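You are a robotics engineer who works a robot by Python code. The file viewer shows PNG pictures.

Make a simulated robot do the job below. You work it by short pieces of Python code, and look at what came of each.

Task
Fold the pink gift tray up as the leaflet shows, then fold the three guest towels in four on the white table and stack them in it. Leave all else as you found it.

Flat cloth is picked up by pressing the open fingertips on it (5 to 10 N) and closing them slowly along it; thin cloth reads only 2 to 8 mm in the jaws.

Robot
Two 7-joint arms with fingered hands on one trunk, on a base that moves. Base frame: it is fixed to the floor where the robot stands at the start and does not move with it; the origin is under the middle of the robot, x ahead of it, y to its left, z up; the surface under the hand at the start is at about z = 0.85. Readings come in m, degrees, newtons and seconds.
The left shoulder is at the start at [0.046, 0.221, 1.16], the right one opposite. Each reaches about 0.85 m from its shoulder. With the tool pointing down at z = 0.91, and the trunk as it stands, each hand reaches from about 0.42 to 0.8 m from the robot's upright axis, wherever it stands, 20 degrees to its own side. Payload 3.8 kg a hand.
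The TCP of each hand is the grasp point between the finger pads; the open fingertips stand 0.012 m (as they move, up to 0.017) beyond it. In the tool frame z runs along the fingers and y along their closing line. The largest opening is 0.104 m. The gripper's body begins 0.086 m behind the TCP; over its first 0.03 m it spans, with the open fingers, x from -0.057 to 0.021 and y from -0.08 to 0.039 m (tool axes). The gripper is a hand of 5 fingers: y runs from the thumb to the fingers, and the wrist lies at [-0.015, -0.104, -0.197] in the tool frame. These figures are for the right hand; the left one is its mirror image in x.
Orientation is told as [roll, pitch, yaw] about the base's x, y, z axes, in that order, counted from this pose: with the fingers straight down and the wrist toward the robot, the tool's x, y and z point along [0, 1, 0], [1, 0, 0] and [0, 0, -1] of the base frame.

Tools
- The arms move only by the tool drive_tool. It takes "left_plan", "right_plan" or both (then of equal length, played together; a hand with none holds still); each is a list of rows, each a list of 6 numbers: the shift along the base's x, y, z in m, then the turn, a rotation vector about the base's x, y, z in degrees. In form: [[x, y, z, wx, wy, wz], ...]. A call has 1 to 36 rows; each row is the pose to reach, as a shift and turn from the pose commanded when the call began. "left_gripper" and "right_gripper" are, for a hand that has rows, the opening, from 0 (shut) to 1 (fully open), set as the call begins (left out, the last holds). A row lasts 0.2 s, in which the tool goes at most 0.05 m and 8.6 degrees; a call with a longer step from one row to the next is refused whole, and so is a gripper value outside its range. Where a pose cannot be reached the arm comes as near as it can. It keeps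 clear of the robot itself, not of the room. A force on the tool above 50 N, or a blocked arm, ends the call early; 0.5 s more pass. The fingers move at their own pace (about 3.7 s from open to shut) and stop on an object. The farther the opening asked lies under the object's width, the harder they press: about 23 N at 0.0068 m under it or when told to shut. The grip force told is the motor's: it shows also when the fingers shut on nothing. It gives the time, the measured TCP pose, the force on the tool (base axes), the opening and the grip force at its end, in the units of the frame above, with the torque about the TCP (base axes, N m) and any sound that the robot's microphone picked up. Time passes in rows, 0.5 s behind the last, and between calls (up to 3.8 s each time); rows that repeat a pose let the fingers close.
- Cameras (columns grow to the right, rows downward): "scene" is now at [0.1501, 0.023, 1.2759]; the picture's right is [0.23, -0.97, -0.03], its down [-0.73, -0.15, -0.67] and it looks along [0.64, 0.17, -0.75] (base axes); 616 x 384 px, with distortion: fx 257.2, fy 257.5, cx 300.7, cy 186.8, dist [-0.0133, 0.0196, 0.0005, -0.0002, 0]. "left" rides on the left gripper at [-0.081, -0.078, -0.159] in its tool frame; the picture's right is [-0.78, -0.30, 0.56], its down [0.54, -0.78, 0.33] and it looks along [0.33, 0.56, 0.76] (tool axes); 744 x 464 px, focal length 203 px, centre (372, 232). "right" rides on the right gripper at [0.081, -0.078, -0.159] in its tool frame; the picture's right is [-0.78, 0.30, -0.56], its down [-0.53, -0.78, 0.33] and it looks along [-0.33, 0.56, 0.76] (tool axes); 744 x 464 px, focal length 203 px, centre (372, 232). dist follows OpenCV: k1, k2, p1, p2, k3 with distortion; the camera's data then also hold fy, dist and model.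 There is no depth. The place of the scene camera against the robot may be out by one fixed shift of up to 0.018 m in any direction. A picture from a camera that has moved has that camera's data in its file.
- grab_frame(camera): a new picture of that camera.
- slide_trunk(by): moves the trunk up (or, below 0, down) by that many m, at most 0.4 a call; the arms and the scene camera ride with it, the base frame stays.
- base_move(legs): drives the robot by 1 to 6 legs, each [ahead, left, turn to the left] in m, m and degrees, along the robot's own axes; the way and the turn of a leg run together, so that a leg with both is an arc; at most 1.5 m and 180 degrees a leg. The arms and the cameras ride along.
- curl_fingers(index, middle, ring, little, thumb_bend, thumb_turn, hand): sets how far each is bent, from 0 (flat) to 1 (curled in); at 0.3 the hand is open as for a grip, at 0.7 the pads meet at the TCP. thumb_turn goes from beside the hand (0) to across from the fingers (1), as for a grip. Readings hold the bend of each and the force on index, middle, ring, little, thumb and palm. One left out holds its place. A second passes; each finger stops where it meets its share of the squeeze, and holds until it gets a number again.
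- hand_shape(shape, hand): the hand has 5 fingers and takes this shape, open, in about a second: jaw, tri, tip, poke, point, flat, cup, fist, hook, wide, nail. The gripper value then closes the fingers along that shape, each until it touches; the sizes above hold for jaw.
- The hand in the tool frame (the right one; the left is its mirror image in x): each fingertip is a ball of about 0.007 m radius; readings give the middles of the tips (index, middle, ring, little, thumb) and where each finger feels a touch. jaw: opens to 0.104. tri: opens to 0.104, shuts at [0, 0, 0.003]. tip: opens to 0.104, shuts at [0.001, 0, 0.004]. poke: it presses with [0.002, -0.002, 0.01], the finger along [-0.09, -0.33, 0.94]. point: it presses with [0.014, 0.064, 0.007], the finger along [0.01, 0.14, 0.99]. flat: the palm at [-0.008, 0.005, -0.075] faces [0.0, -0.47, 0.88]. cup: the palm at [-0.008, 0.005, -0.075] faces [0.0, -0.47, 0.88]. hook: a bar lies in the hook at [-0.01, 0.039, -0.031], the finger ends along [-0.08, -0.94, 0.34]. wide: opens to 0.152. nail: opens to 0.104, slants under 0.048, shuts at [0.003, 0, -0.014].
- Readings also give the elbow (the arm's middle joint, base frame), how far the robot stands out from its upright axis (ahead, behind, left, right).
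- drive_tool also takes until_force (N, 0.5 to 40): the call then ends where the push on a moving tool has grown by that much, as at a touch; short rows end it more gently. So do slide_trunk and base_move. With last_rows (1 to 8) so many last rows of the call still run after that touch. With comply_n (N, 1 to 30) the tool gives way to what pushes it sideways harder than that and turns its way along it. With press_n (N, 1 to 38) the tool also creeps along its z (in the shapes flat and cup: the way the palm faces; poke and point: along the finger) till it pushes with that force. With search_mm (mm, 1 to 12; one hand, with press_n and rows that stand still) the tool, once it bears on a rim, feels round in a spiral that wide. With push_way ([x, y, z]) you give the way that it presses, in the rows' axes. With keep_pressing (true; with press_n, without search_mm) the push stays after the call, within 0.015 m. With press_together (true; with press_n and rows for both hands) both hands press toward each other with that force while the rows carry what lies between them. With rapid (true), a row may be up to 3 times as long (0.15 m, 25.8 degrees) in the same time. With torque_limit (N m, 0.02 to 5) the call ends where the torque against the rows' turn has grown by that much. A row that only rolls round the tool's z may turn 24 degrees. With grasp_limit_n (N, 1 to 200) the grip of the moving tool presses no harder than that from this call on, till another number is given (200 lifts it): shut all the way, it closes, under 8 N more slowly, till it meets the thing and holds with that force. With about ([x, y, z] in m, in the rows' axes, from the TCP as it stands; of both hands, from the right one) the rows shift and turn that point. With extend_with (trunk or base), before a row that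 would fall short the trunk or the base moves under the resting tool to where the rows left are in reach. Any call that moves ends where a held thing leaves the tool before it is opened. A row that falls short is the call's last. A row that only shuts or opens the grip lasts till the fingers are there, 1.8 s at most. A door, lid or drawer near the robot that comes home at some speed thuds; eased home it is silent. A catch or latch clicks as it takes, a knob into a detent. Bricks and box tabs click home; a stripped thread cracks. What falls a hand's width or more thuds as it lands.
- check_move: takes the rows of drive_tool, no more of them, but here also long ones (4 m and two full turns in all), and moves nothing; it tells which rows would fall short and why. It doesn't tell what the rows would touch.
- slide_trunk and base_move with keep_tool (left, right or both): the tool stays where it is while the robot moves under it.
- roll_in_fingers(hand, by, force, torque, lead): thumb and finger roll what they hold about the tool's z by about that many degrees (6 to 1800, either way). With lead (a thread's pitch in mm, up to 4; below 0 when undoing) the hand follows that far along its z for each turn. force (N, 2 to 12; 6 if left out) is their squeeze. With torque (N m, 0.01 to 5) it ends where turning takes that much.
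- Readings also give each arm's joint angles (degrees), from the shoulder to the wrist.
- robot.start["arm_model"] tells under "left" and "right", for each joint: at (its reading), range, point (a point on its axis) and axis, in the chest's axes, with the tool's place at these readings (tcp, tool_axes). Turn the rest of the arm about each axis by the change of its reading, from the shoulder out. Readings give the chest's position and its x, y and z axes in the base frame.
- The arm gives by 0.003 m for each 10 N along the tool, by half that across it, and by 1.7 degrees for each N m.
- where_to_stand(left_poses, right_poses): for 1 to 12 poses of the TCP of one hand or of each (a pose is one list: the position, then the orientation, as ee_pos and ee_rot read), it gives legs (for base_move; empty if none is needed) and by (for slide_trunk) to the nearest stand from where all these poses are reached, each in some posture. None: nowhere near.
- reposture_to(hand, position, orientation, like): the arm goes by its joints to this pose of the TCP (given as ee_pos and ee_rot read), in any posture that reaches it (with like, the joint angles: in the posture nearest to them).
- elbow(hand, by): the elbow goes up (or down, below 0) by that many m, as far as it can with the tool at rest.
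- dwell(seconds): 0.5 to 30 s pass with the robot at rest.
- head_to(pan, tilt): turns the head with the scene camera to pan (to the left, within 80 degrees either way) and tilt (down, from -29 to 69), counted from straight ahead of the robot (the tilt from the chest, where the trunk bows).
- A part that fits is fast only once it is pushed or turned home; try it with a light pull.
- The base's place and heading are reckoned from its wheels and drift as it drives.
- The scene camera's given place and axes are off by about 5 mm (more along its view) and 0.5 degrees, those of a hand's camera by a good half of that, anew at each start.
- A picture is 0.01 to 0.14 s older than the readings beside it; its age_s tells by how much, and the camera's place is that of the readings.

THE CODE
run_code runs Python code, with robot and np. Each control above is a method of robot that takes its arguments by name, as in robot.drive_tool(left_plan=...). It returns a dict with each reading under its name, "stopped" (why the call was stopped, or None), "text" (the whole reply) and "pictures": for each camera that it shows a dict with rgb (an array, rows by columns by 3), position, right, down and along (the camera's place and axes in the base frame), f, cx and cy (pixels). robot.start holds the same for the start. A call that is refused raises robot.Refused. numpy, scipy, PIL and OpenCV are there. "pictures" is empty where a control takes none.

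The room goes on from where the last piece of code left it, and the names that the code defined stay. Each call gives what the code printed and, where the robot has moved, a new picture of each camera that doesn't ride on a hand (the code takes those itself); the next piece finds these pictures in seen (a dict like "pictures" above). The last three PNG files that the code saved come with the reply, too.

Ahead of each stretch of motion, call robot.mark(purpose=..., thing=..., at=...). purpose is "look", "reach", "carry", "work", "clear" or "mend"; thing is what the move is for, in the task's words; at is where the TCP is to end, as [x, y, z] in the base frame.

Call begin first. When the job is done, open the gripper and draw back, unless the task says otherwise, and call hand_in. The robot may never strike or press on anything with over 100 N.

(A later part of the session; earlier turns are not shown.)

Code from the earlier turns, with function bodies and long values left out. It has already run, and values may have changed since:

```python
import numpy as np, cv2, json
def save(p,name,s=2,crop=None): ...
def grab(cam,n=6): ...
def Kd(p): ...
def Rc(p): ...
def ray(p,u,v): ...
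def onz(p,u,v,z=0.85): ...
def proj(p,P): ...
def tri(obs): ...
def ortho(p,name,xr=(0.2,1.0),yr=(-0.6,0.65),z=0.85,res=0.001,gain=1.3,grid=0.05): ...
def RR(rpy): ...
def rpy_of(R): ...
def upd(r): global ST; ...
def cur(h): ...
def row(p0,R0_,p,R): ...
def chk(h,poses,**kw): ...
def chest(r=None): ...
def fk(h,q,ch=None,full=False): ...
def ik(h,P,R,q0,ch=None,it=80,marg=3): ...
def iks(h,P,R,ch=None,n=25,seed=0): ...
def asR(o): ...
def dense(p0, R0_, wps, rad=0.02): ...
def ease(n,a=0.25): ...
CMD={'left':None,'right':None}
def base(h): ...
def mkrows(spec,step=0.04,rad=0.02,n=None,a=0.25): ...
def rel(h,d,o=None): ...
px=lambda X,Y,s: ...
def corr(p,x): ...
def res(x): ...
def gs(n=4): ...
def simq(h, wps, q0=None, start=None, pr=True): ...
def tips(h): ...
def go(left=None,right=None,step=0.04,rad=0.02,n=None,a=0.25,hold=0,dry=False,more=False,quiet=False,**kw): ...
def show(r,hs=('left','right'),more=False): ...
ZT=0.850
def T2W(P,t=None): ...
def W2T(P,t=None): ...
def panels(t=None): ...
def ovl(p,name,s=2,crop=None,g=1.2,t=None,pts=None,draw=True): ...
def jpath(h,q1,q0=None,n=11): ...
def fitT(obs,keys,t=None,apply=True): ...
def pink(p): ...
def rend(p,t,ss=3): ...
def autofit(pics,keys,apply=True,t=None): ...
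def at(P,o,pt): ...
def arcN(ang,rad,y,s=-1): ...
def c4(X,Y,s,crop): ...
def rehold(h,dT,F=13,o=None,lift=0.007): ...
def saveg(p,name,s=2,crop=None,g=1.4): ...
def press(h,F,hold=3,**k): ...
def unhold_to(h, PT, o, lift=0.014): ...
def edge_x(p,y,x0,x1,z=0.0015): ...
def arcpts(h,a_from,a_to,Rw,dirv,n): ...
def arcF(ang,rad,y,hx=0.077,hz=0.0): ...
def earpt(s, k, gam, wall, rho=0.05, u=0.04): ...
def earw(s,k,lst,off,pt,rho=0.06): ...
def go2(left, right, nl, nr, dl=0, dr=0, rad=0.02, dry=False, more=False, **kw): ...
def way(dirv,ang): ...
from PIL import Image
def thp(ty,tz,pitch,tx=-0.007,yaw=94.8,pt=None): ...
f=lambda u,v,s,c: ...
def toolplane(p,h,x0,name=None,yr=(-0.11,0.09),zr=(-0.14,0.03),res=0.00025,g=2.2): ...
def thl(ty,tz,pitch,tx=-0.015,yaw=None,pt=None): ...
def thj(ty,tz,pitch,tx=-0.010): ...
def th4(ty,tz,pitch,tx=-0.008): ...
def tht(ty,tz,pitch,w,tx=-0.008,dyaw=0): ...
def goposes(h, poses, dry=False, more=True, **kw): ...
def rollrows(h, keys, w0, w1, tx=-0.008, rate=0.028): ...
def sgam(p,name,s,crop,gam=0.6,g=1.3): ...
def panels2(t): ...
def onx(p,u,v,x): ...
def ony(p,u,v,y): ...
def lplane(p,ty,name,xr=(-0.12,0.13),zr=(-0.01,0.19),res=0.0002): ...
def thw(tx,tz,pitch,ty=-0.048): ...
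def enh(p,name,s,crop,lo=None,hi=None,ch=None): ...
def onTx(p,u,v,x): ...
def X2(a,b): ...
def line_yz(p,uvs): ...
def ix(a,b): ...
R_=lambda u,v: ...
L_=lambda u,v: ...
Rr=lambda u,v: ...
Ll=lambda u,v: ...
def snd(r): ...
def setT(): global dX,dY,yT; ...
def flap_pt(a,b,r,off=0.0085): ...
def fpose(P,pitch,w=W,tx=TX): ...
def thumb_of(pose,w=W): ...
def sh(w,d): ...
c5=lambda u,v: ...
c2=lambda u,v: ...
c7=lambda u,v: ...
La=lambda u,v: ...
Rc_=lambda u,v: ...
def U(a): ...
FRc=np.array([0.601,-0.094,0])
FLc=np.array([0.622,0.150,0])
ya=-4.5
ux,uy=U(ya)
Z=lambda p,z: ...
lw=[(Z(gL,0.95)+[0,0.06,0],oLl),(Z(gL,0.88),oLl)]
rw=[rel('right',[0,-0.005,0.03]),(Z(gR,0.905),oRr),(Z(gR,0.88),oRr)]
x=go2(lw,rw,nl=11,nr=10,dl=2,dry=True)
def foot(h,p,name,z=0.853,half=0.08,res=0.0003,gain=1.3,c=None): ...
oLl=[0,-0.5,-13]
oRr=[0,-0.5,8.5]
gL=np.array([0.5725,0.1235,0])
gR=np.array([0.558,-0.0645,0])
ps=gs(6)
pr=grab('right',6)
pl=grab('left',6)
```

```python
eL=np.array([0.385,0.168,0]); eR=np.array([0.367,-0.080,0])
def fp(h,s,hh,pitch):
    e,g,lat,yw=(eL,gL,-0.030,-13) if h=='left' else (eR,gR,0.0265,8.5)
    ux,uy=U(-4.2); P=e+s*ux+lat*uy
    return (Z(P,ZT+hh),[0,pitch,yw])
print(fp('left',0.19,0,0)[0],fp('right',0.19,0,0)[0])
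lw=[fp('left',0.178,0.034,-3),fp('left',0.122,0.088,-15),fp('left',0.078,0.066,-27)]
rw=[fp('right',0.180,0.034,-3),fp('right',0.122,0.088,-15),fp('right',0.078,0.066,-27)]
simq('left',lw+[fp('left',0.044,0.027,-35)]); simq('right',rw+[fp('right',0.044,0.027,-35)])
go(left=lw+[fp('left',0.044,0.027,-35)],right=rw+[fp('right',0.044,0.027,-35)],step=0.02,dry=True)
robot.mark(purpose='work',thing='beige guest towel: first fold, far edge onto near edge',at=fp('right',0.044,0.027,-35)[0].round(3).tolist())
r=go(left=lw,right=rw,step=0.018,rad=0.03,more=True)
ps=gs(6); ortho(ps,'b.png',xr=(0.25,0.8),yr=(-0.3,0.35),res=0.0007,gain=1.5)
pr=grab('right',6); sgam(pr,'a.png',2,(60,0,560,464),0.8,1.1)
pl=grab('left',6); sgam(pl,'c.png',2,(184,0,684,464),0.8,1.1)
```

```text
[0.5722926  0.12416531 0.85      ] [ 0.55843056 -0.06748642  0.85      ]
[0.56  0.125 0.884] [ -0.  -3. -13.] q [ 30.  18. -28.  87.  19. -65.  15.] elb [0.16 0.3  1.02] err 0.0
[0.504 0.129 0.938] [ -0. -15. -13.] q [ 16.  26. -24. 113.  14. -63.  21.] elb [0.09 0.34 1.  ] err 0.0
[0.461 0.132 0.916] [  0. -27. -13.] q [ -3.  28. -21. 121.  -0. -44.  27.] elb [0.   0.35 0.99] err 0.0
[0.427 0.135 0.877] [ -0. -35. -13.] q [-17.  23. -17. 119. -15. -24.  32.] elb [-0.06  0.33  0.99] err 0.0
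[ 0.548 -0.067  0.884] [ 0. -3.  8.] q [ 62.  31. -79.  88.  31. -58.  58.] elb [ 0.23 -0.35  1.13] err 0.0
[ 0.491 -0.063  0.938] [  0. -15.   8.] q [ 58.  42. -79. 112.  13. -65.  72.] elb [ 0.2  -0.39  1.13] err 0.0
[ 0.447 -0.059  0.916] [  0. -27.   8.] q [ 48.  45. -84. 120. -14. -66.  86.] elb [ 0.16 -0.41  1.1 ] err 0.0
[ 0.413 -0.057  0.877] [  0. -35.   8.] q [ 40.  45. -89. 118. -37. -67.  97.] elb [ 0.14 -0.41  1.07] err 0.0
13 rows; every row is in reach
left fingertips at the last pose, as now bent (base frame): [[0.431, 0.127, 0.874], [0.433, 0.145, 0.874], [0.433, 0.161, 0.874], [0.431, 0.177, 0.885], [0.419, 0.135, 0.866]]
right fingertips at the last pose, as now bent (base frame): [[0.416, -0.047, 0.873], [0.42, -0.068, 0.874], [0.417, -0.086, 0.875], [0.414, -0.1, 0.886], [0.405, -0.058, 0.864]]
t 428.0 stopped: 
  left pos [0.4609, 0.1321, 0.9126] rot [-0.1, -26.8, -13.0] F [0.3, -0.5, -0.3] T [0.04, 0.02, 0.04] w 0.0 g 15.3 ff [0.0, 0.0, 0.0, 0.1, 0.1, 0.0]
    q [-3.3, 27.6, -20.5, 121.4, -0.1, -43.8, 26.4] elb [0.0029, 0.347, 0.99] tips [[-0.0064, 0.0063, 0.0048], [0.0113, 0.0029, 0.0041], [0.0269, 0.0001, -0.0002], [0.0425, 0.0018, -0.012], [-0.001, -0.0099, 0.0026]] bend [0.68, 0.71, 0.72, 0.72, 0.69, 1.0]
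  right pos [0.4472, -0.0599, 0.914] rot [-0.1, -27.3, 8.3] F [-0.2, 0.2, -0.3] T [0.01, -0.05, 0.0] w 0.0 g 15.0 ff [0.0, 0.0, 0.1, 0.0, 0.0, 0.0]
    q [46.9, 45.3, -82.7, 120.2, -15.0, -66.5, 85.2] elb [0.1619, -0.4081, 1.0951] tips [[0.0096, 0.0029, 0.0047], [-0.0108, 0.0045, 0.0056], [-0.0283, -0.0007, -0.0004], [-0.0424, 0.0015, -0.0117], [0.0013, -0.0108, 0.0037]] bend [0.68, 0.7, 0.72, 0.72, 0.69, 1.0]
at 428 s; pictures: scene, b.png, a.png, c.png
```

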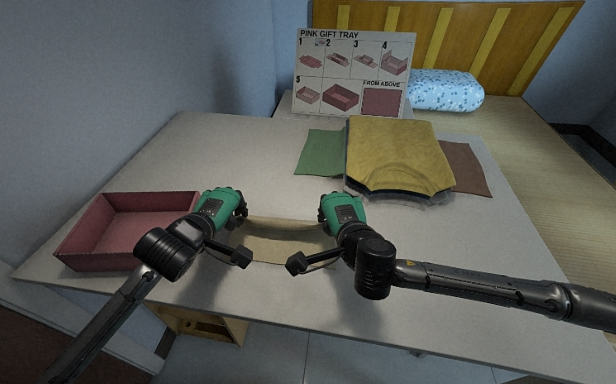

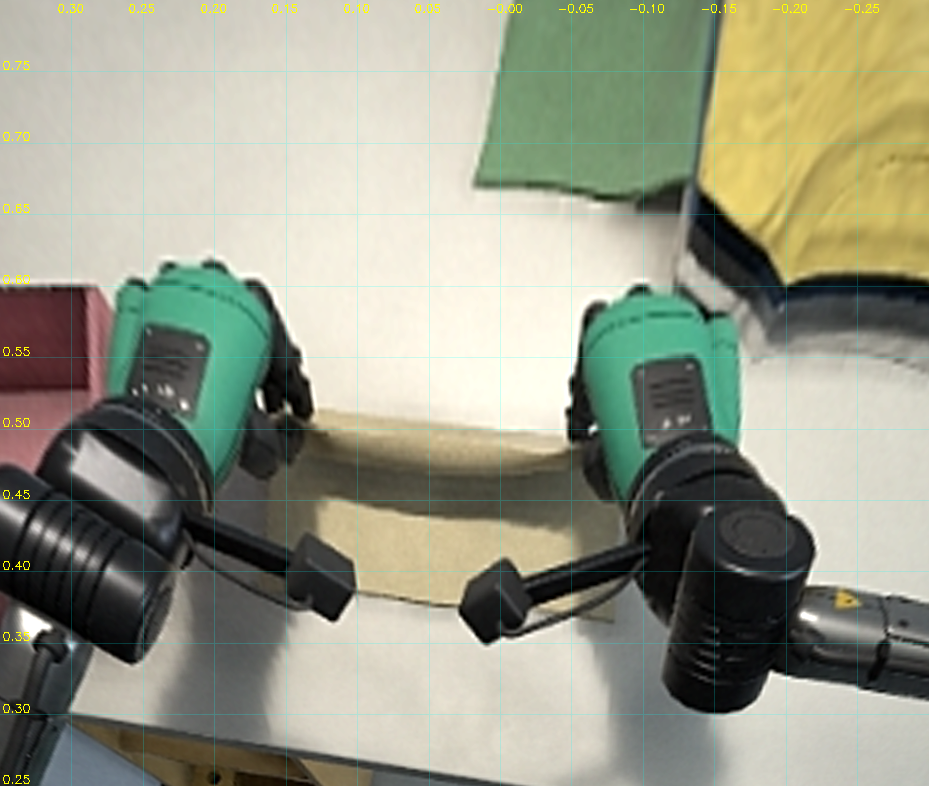

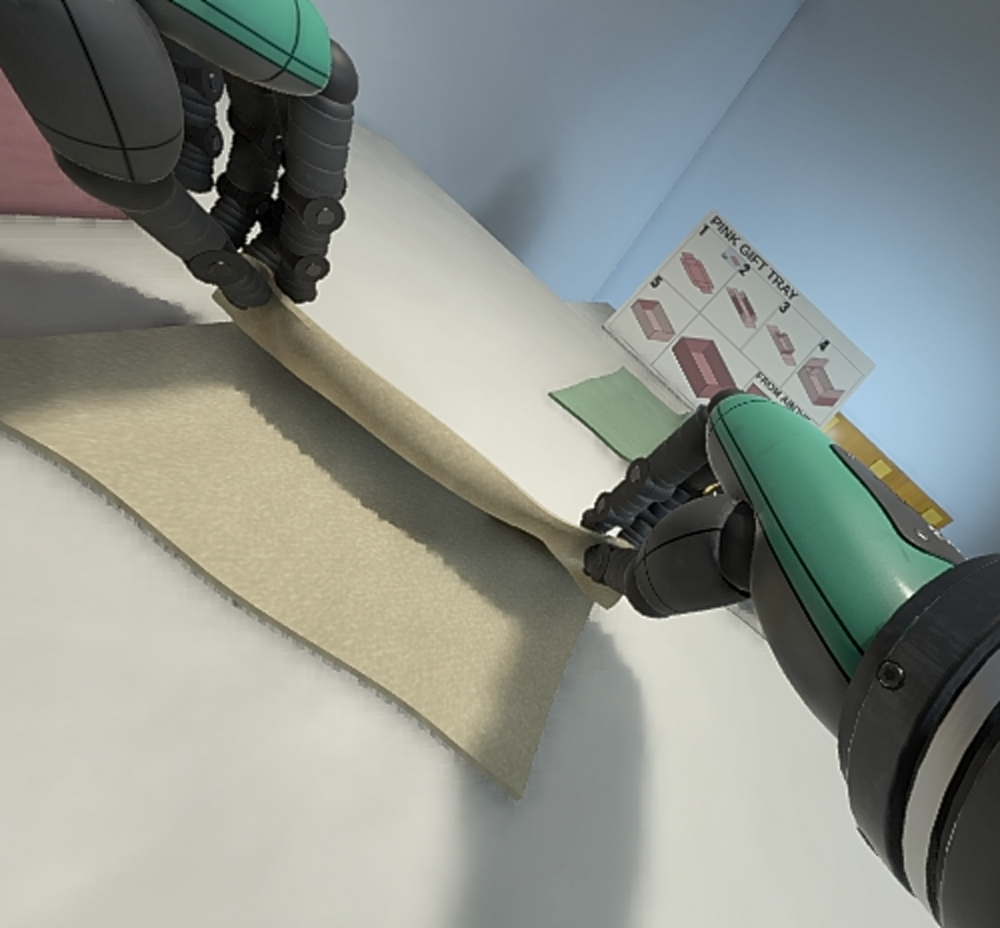

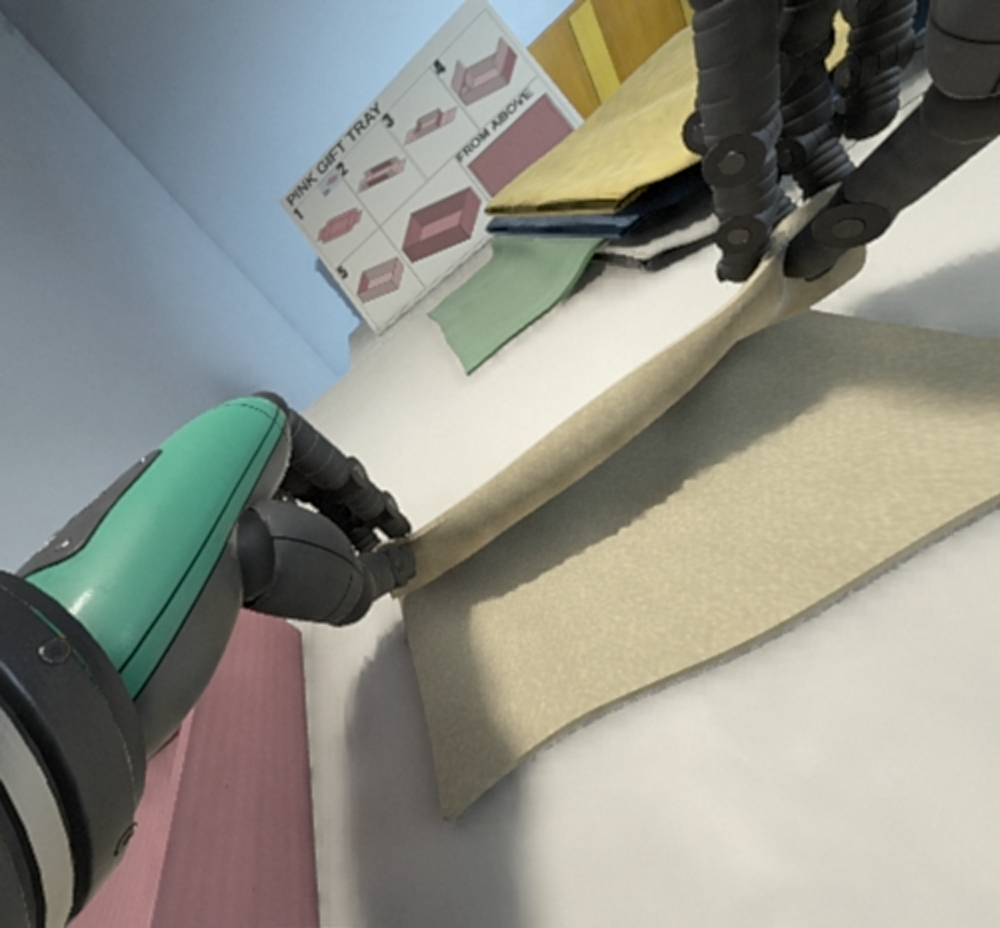

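```python
print(onz(pr,60+522/2,799/2,0.853),onz(pl,184+449/2,822/2,0.853))
lw=[fp('left',0.044,0.028,-35)]; rw=[fp('right',0.044,0.028,-35)]
r=go(left=lw,right=rw,n=4)
pr0=grab('right',6); pl0=grab('left',6)
robot.mark(purpose='clear',thing='beige guest towel',at=fp('right',0.044,0.036,-35)[0].round(3).tolist())
r=go(left=[fp('left',0.044,0.036,-35)],right=[fp('right',0.044,0.036,-35)],n=5,left_gripper=0.3,right_gripper=0.3)
ps=gs(6); ortho(ps,'b.png',xr=(0.3,0.6),yr=(-0.15,0.22),res=0.0004,gain=1.5)
pr=grab('right',6); sgam(pr,'a.png',2,(60,0,560,464),0.8,1.1)
pl=grab('left',6); sgam(pl,'c.png',2,(184,0,684,464),0.8,1.1)
```

```text
[ 0.3656664  -0.07746826  0.853     ] [0.37909307 0.17104827 0.853     ]
t 429.3 stopped: 
  left pos [0.4267, 0.1346, 0.8758] rot [0.2, -34.9, -13.0] F [0.2, -0.3, 0.9] T [0.04, 0.0, 0.05] w 0.0 g 14.9 ff [0.0, 0.0, 0.0, 0.0, 0.0, 0.1]
  right pos [0.4126, -0.0573, 0.8759] rot [-0.2, -35.1, 8.4] F [-0.2, 0.0, 0.0] T [0.0, -0.02, -0.01] w 0.0 g 15.1 ff [0.0, 0.1, 0.1, 0.0, 0.0, 0.0]
t 430.5 stopped: 
  left pos [0.4269, 0.1347, 0.8828] rot [0.2, -34.8, -13.0] F [0.3, -0.5, 0.0] T [0.03, -0.03, 0.07] w 0.0338 g 0.0 ff [0.0, 0.1, 0.0, 0.0, 0.0, 0.0]
  right pos [0.4134, -0.0577, 0.8838] rot [-0.2, -35.0, 8.4] F [-0.3, 0.0, -0.4] T [0.0, -0.08, -0.01] w 0.0315 g 0.1 ff [0.0, 0.0, 0.0, 0.1, 0.1, 0.0]
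at 431 s; pictures: scene, b.png, a.png, c.png
```

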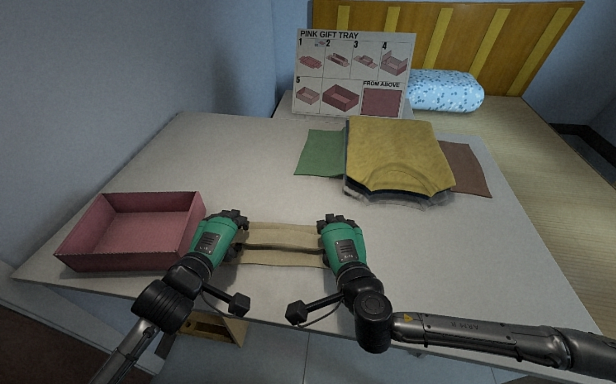

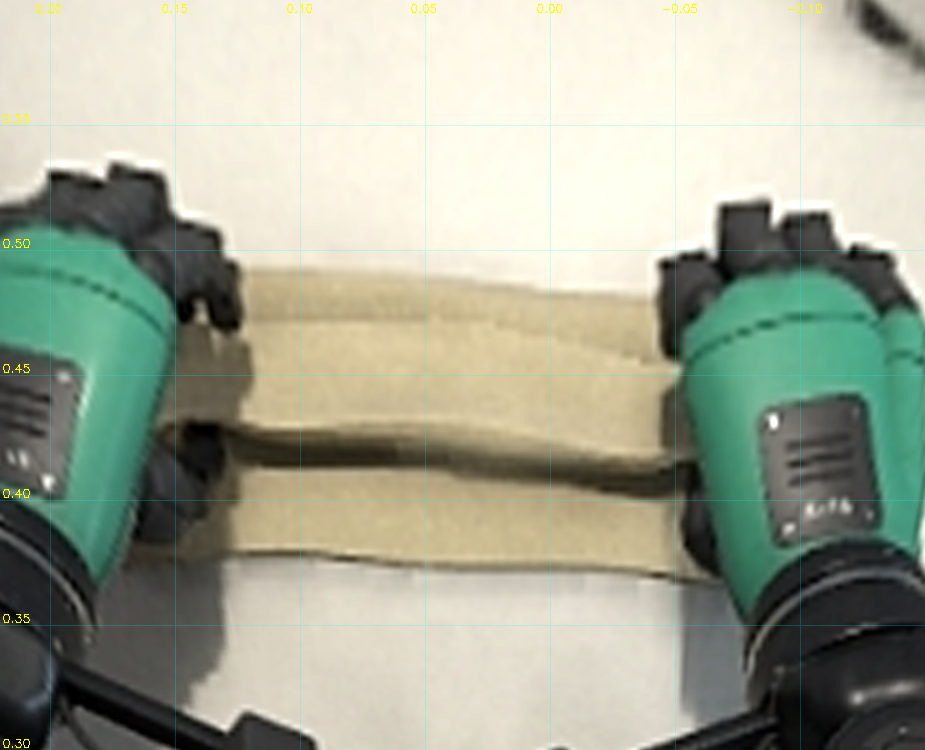

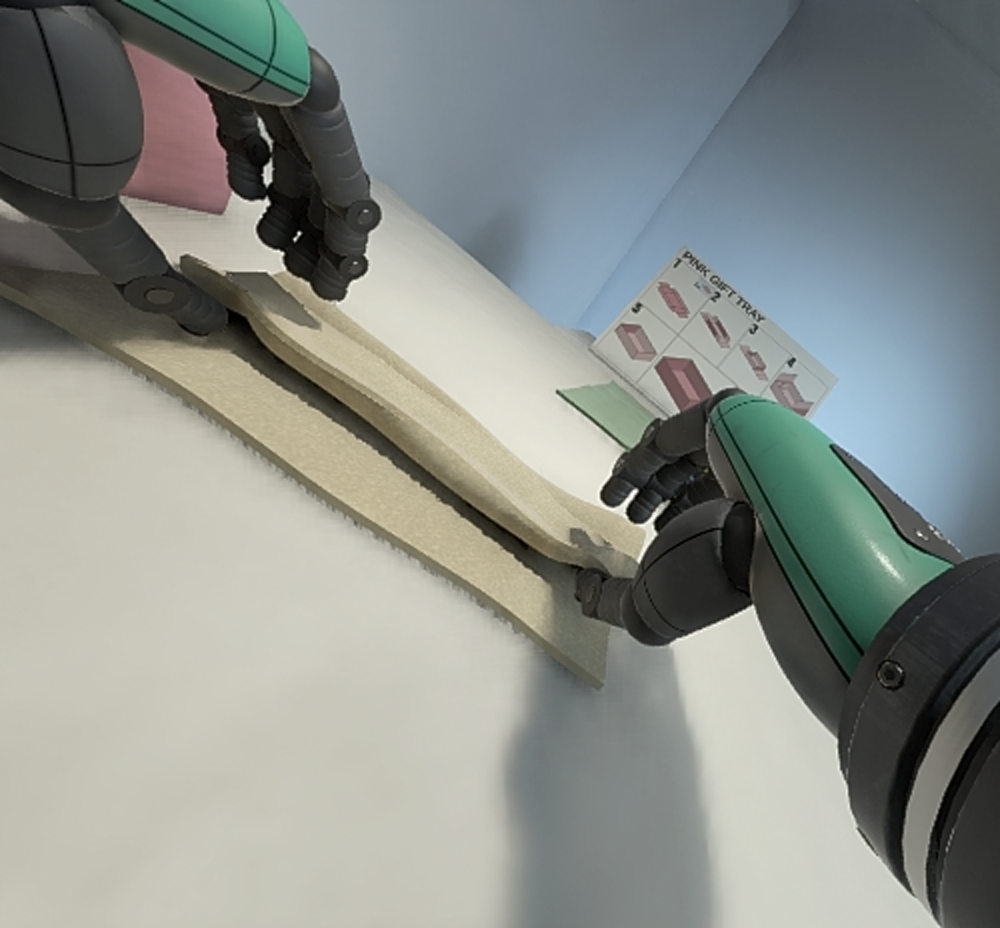

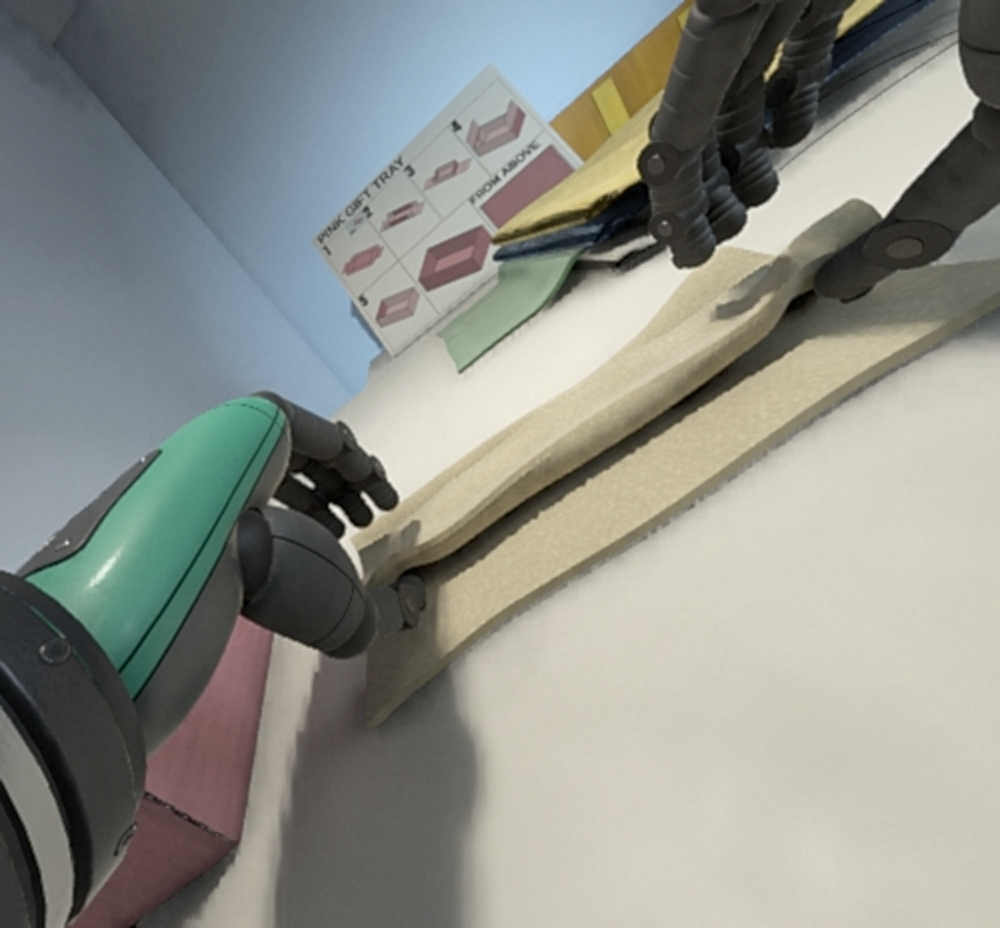

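```python
robot.mark(purpose='mend',thing='beige guest towel: stroke the turned-back hem open',at=[0.447,-0.05,0.868])
oLl=[0,1,-12]; oRr=[0,1,7]
lw=[((0.432,0.133,0.897),[0,-25,-13]),((0.460,0.122,0.89),oLl)]
rw=[((0.418,-0.056,0.897),[0,-25,8]),((0.446,-0.052,0.89),oRr)]
r=go(left=lw,right=rw,n=6,rad=0.01,left_gripper=0.09,right_gripper=0.09)
pr=grab('right',8); pl=grab('left',8); ps=gs(6)
Image.fromarray(np.hstack([foot('left',pl,None,z=0.858,half=0.09,res=0.00033,gain=1.4)[:540,:540],foot('right',pr,None,z=0.858,half=0.09,res=0.00033,gain=1.4)[:540,:540]])).save('a.png')
ortho(ps,'b.png',xr=(0.3,0.6),yr=(-0.15,0.22),z=0.858,res=0.0004,gain=1.5)
sgam(pr,'c.png',2,(60,0,560,464),0.8,1.1)
```

```text
t 433.0 stopped: 
  left pos [0.46, 0.1213, 0.8872] rot [-0.1, 1.1, -12.3] F [0.1, -0.4, -0.2] T [0.05, 0.01, 0.03] w 0.0049 g 0.1 ff [0.0, 0.1, 0.0, 0.0, 0.0, 0.0]
  right pos [0.4463, -0.0529, 0.8874] rot [0.1, 0.7, 7.1] F [-0.2, 0.0, -0.1] T [0.01, -0.03, 0.0] w 0.0073 g 1.1 ff [0.0, 0.0, 0.0, 0.1, 0.1, 0.0]
at 433 s; pictures: scene, a.png, b.png, c.png
```

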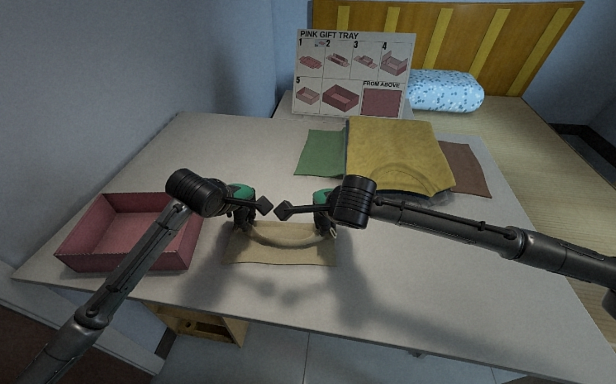

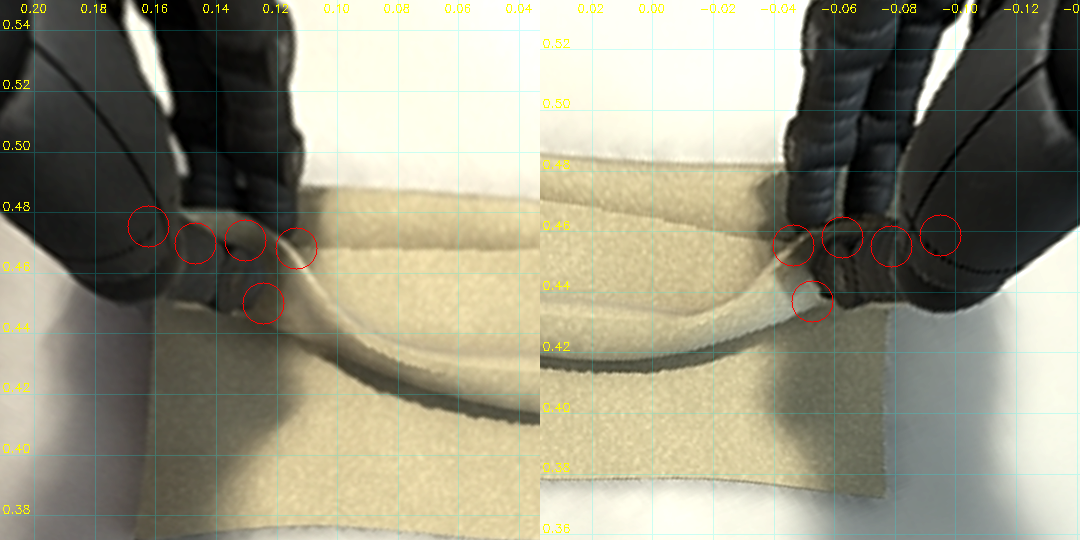

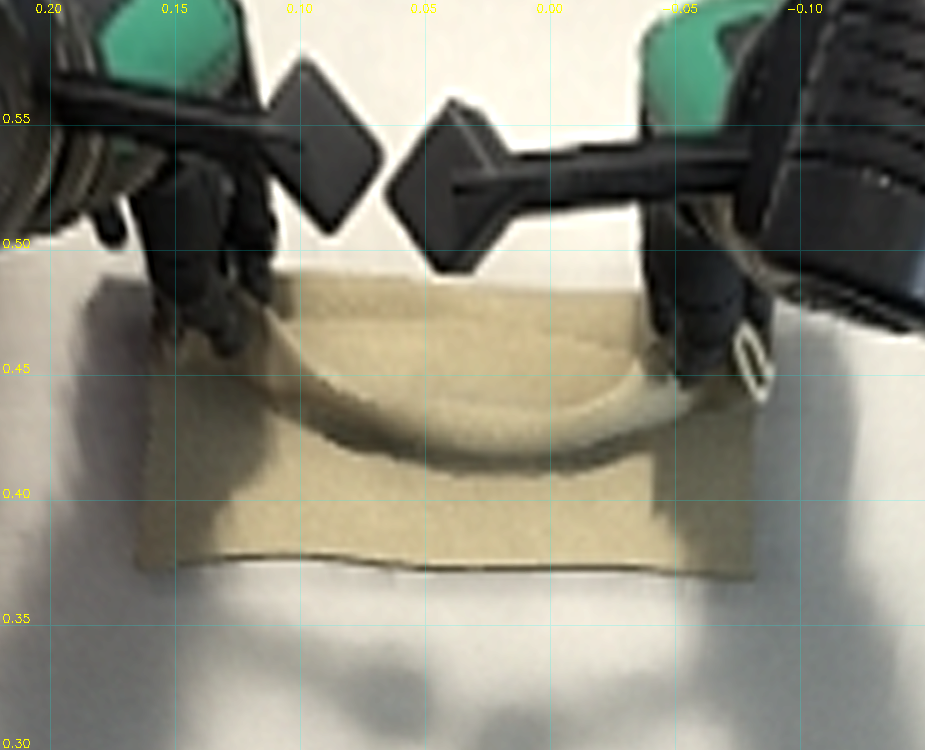

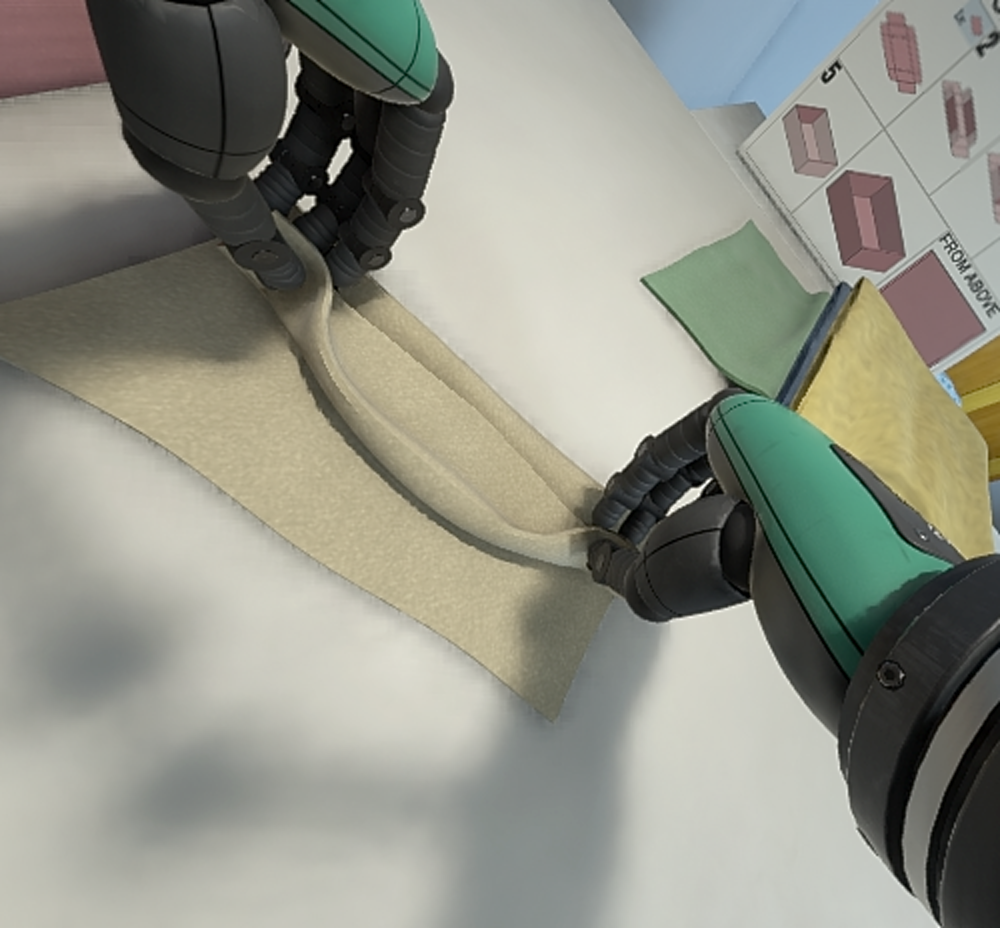

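```python
robot.mark(purpose='mend',thing='beige guest towel: lay the flap back flat',at=fp('right',0.20,0.022,0)[0].round(3).tolist())
r=go(left=[rel('left',[0,0.005,0.003])],right=[rel('right',[0,-0.005,0.003])],n=2,hold=1,left_gripper=0,right_gripper=0,quiet=True)
eL=np.array([0.379,0.166,0]); eR=np.array([0.369,-0.078,0])
lw=[fp('left',0.12,0.085,0),fp('left',0.185,0.05,0),fp('left',0.205,0.024,0)]
rw=[fp('right',0.12,0.085,0),fp('right',0.185,0.05,0),fp('right',0.205,0.024,0)]
r=go(left=lw,right=rw,step=0.022,rad=0.03)
r=go(left=[fp('left',0.205,0.03,0),fp('left',0.205,0.05,0),fp('left',0.15,0.05,0)],right=[fp('right',0.205,0.03,0),fp('right',0.205,0.05,0),fp('right',0.15,0.05,0)],n=9,a=0.45,rad=0.012,left_gripper=0.38,right_gripper=0.38)
pr=grab('right',8); pl=grab('left',8); ps=gs(6)
ortho(ps,'b.png',xr=(0.3,0.7),yr=(-0.17,0.25),z=0.853,res=0.0005,gain=1.5)
sgam(pr,'c.png',2,(60,0,560,464),0.8,1.1); sgam(pl,'a.png',2,(184,0,684,464),0.8,1.1)
```

```text
t 436.3 stopped: 
  left pos [0.5808, 0.1208, 0.8707] rot [0.1, 0.2, -13.4] F [0.1, -0.5, 0.2] T [0.06, 0.01, 0.03] w 0.0018 g 14.8 ff [0.0, 0.0, 0.0, 0.0, 0.1, 0.1]
  right pos [0.5758, -0.0685, 0.8711] rot [0.0, -0.1, 8.2] F [-0.4, 0.3, 0.0] T [-0.04, -0.05, -0.02] w 0.0055 g 14.9 ff [0.1, 0.1, 0.0, 0.1, 0.0, 0.0]
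t 438.5 stopped: 
  left pos [0.5264, 0.1253, 0.8972] rot [0.1, 0.1, -13.2] F [0.2, -0.3, -0.3] T [0.05, 0.02, 0.03] w 0.0398 g 0.0 ff [0.0, 0.0, 0.0, 0.1, 0.0, 0.1]
  right pos [0.5206, -0.0638, 0.8976] rot [0.0, -0.2, 8.1] F [0.0, 0.0, -0.2] T [0.02, -0.03, 0.0] w 0.0385 g 0.1 ff [0.0, 0.1, 0.0, 0.0, 0.0, 0.0]
at 438 s; pictures: scene, b.png, c.png, a.png
```

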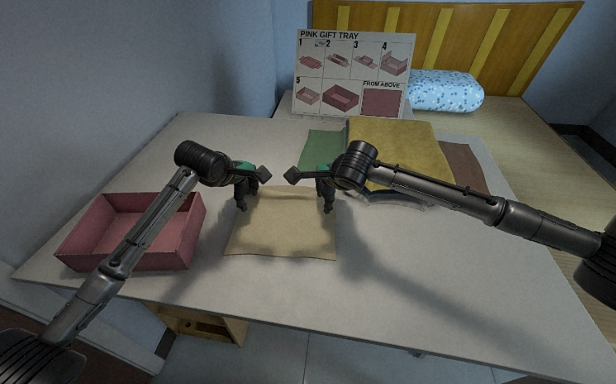

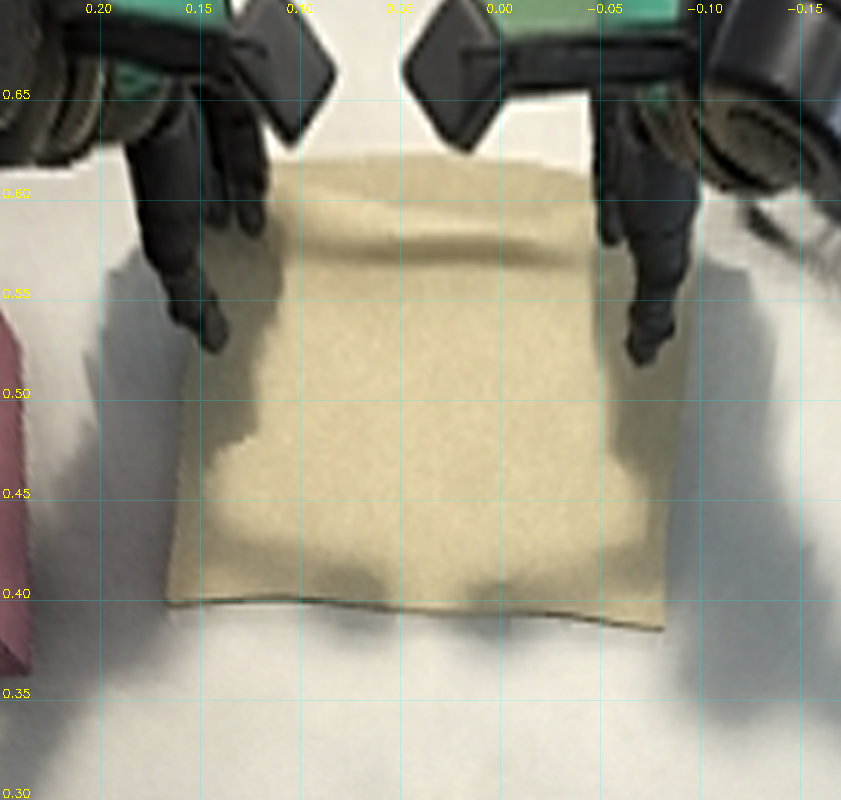

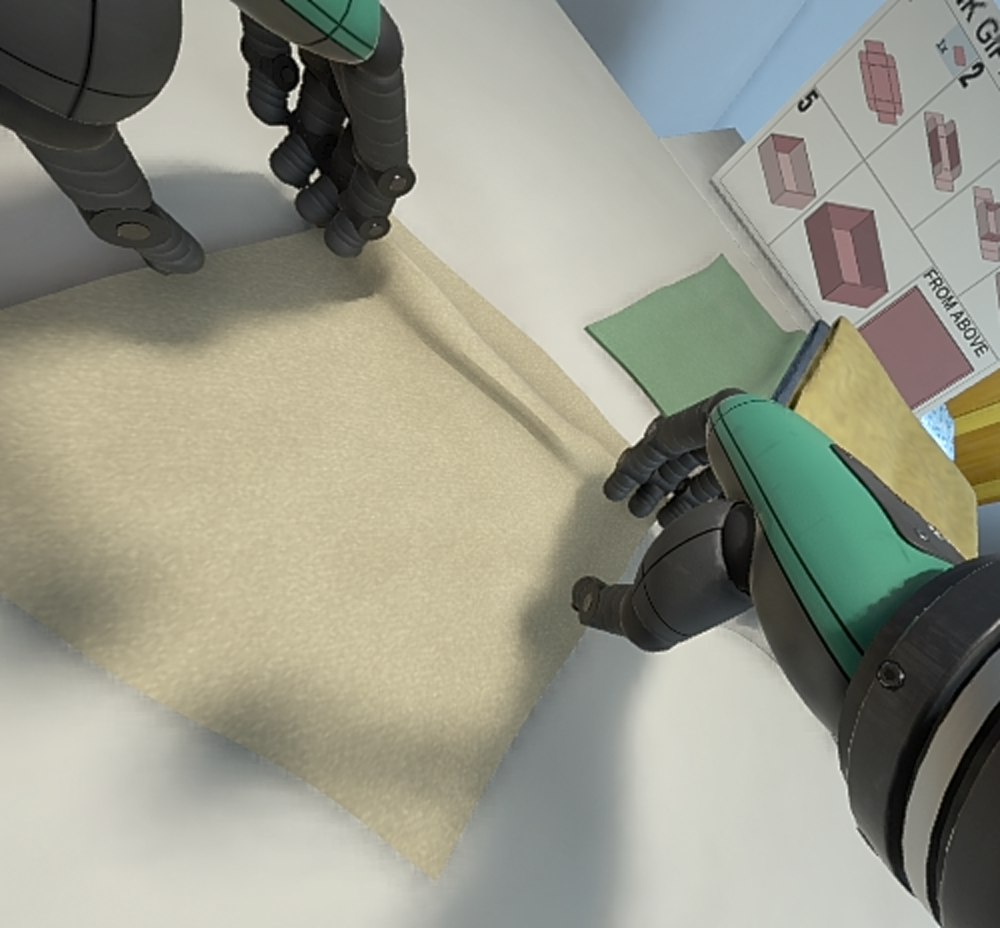

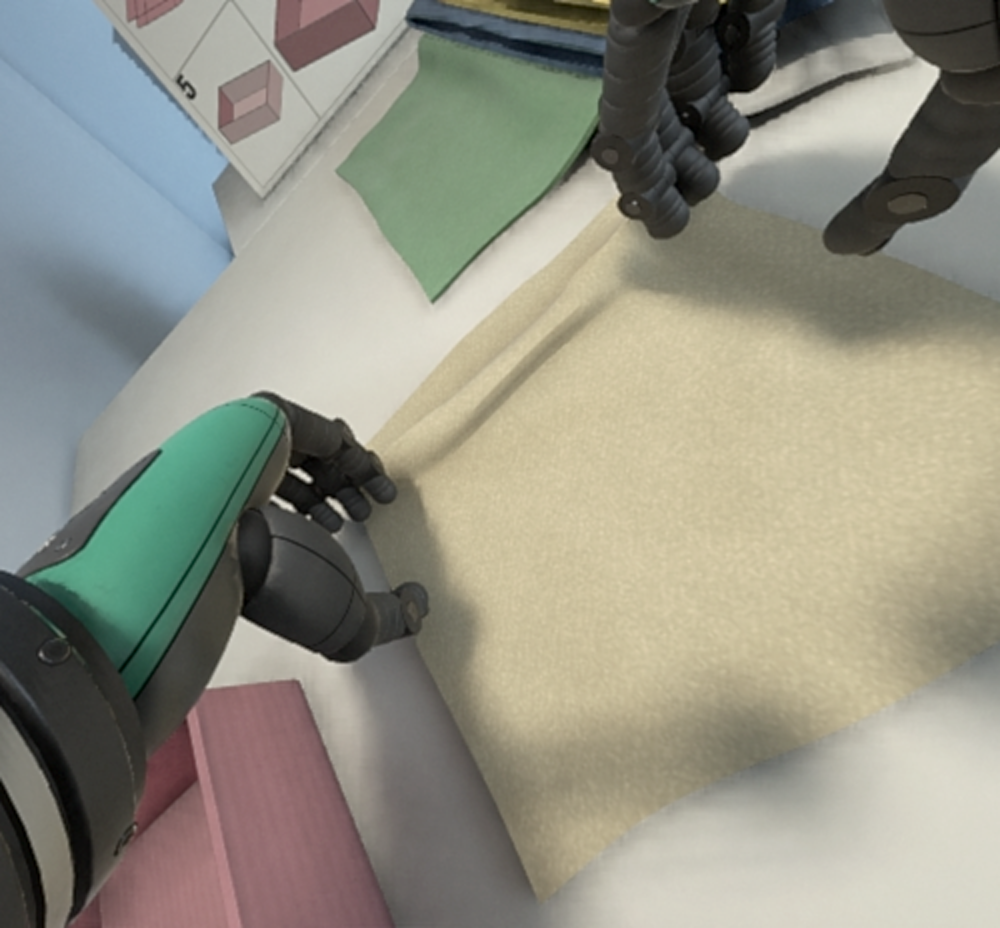

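```python
nR=onz(pr,60+437/2-.5,879/2-.5,0.853); nL=onz(pl,184+543/2-.5,901/2-.5,0.853)
sR=onz(pr,60+585/2-.5,632/2-.5,0.853); sL=onz(pl,184+420/2-.5,650/2-.5,0.853)
print(nR,sR,nL,sL)
dR=(sR-nR)/np.linalg.norm(sR-nR); dL=(sL-nL)/np.linalg.norm(sL-nL); print(dR,dL)
ux,uy=U(-4)
gR=nR+0.124*dR+0.026*uy; gL=nL+0.124*dL-0.026*uy; print(gR,gL)
oLl=[0,-0.5,-15]; oRr=[0,-0.5,9]
def pinch(spec,F=6,limit=15,zc=0.8635,n=3,hold=9,z1=0.874):
    kw={h:[(Z(g,z1),o),(Z(g,zc),o)] for h,(g,o) in spec.items()}
    go(**kw,n=n,rad=0.005,quiet=True)
    go(**{h:[rel(h,[0,0,0])] for h in spec},n=1,hold=1,press_n=F)
    return go(**{h:[rel(h,[0,0,0])] for h in spec},n=1,hold=hold,press_n=F,grasp_limit_n=limit,**{h+'_gripper':0 for h in spec})
robot.mark(purpose='reach',thing='beige guest towel: pinch both ends of its middle line',at=Z(gR,0.862).round(3).tolist())
r=pinch({'left':(gL,oLl),'right':(gR,oRr)},n=4,hold=5)
pr=grab('right',8); pl=grab('left',8); ps=gs(6)
ortho(ps,'b.png',xr=(0.3,0.7),yr=(-0.17,0.25),z=0.853,res=0.0005,gain=1.5)
sgam(pr,'c.png',2,(60,0,560,464),0.8,1.1); sgam(pl,'a.png',2,(184,0,684,464),0.8,1.1)
```

```text
[ 0.38818647 -0.07949289  0.853     ] [ 0.49042638 -0.08934764  0.853     ] [0.39283022 0.16635438 0.853     ] [0.48995403 0.15819889 0.853     ]
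[ 0.99538675 -0.09594378  0.        ] [ 0.99649305 -0.08367556  0.        ]
[ 0.5134281  -0.06545326  0.853     ] [0.51458169 0.13004195 0.853     ]
t 440.6 stopped: 
  left pos [0.5147, 0.1293, 0.8663] rot [0.3, -0.6, -15.0] F [0.3, 0.6, 7.8] T [0.09, 0.07, 0.06] w 0.0372 g 0.2 ff [0.0, 0.0, 0.1, 0.1, 0.1, 0.0]
  right pos [0.5136, -0.0667, 0.8627] rot [-0.1, -0.8, 8.7] F [0.3, -0.5, 5.9] T [-0.05, 0.04, 0.0] w 0.039 g 0.0 ff [0.0, 0.1, 0.1, 0.0, 0.1, 0.1]
  * left_mean force [0.17, 0.71, 7.49]
  * right_mean force [-0.01, -0.47, 5.49]
t 444.0 stopped: 
  left pos [0.5147, 0.1278, 0.8671] rot [-0.1, -0.7, -15.2] F [0.1, -3.5, 6.2] T [-0.02, -0.01, 0.0] w 0.0 g 14.3 ff [0.0, 0.0, 0.0, 0.1, 0.0, 0.0]
  right pos [0.5129, -0.065, 0.8638] rot [0.1, -0.9, 8.9] F [-0.4, 2.8, 5.4] T [-0.02, -0.05, 0.04] w 0.0 g 15.2 ff [0.0, 0.0, 0.0, 0.0, 0.1, 0.0]
  * left_mean force [0.64, -3.23, 5.76]
  * right_mean force [-0.76, 2.37, 5.89]
at 444 s; pictures: scene, b.png, c.png, a.png
```

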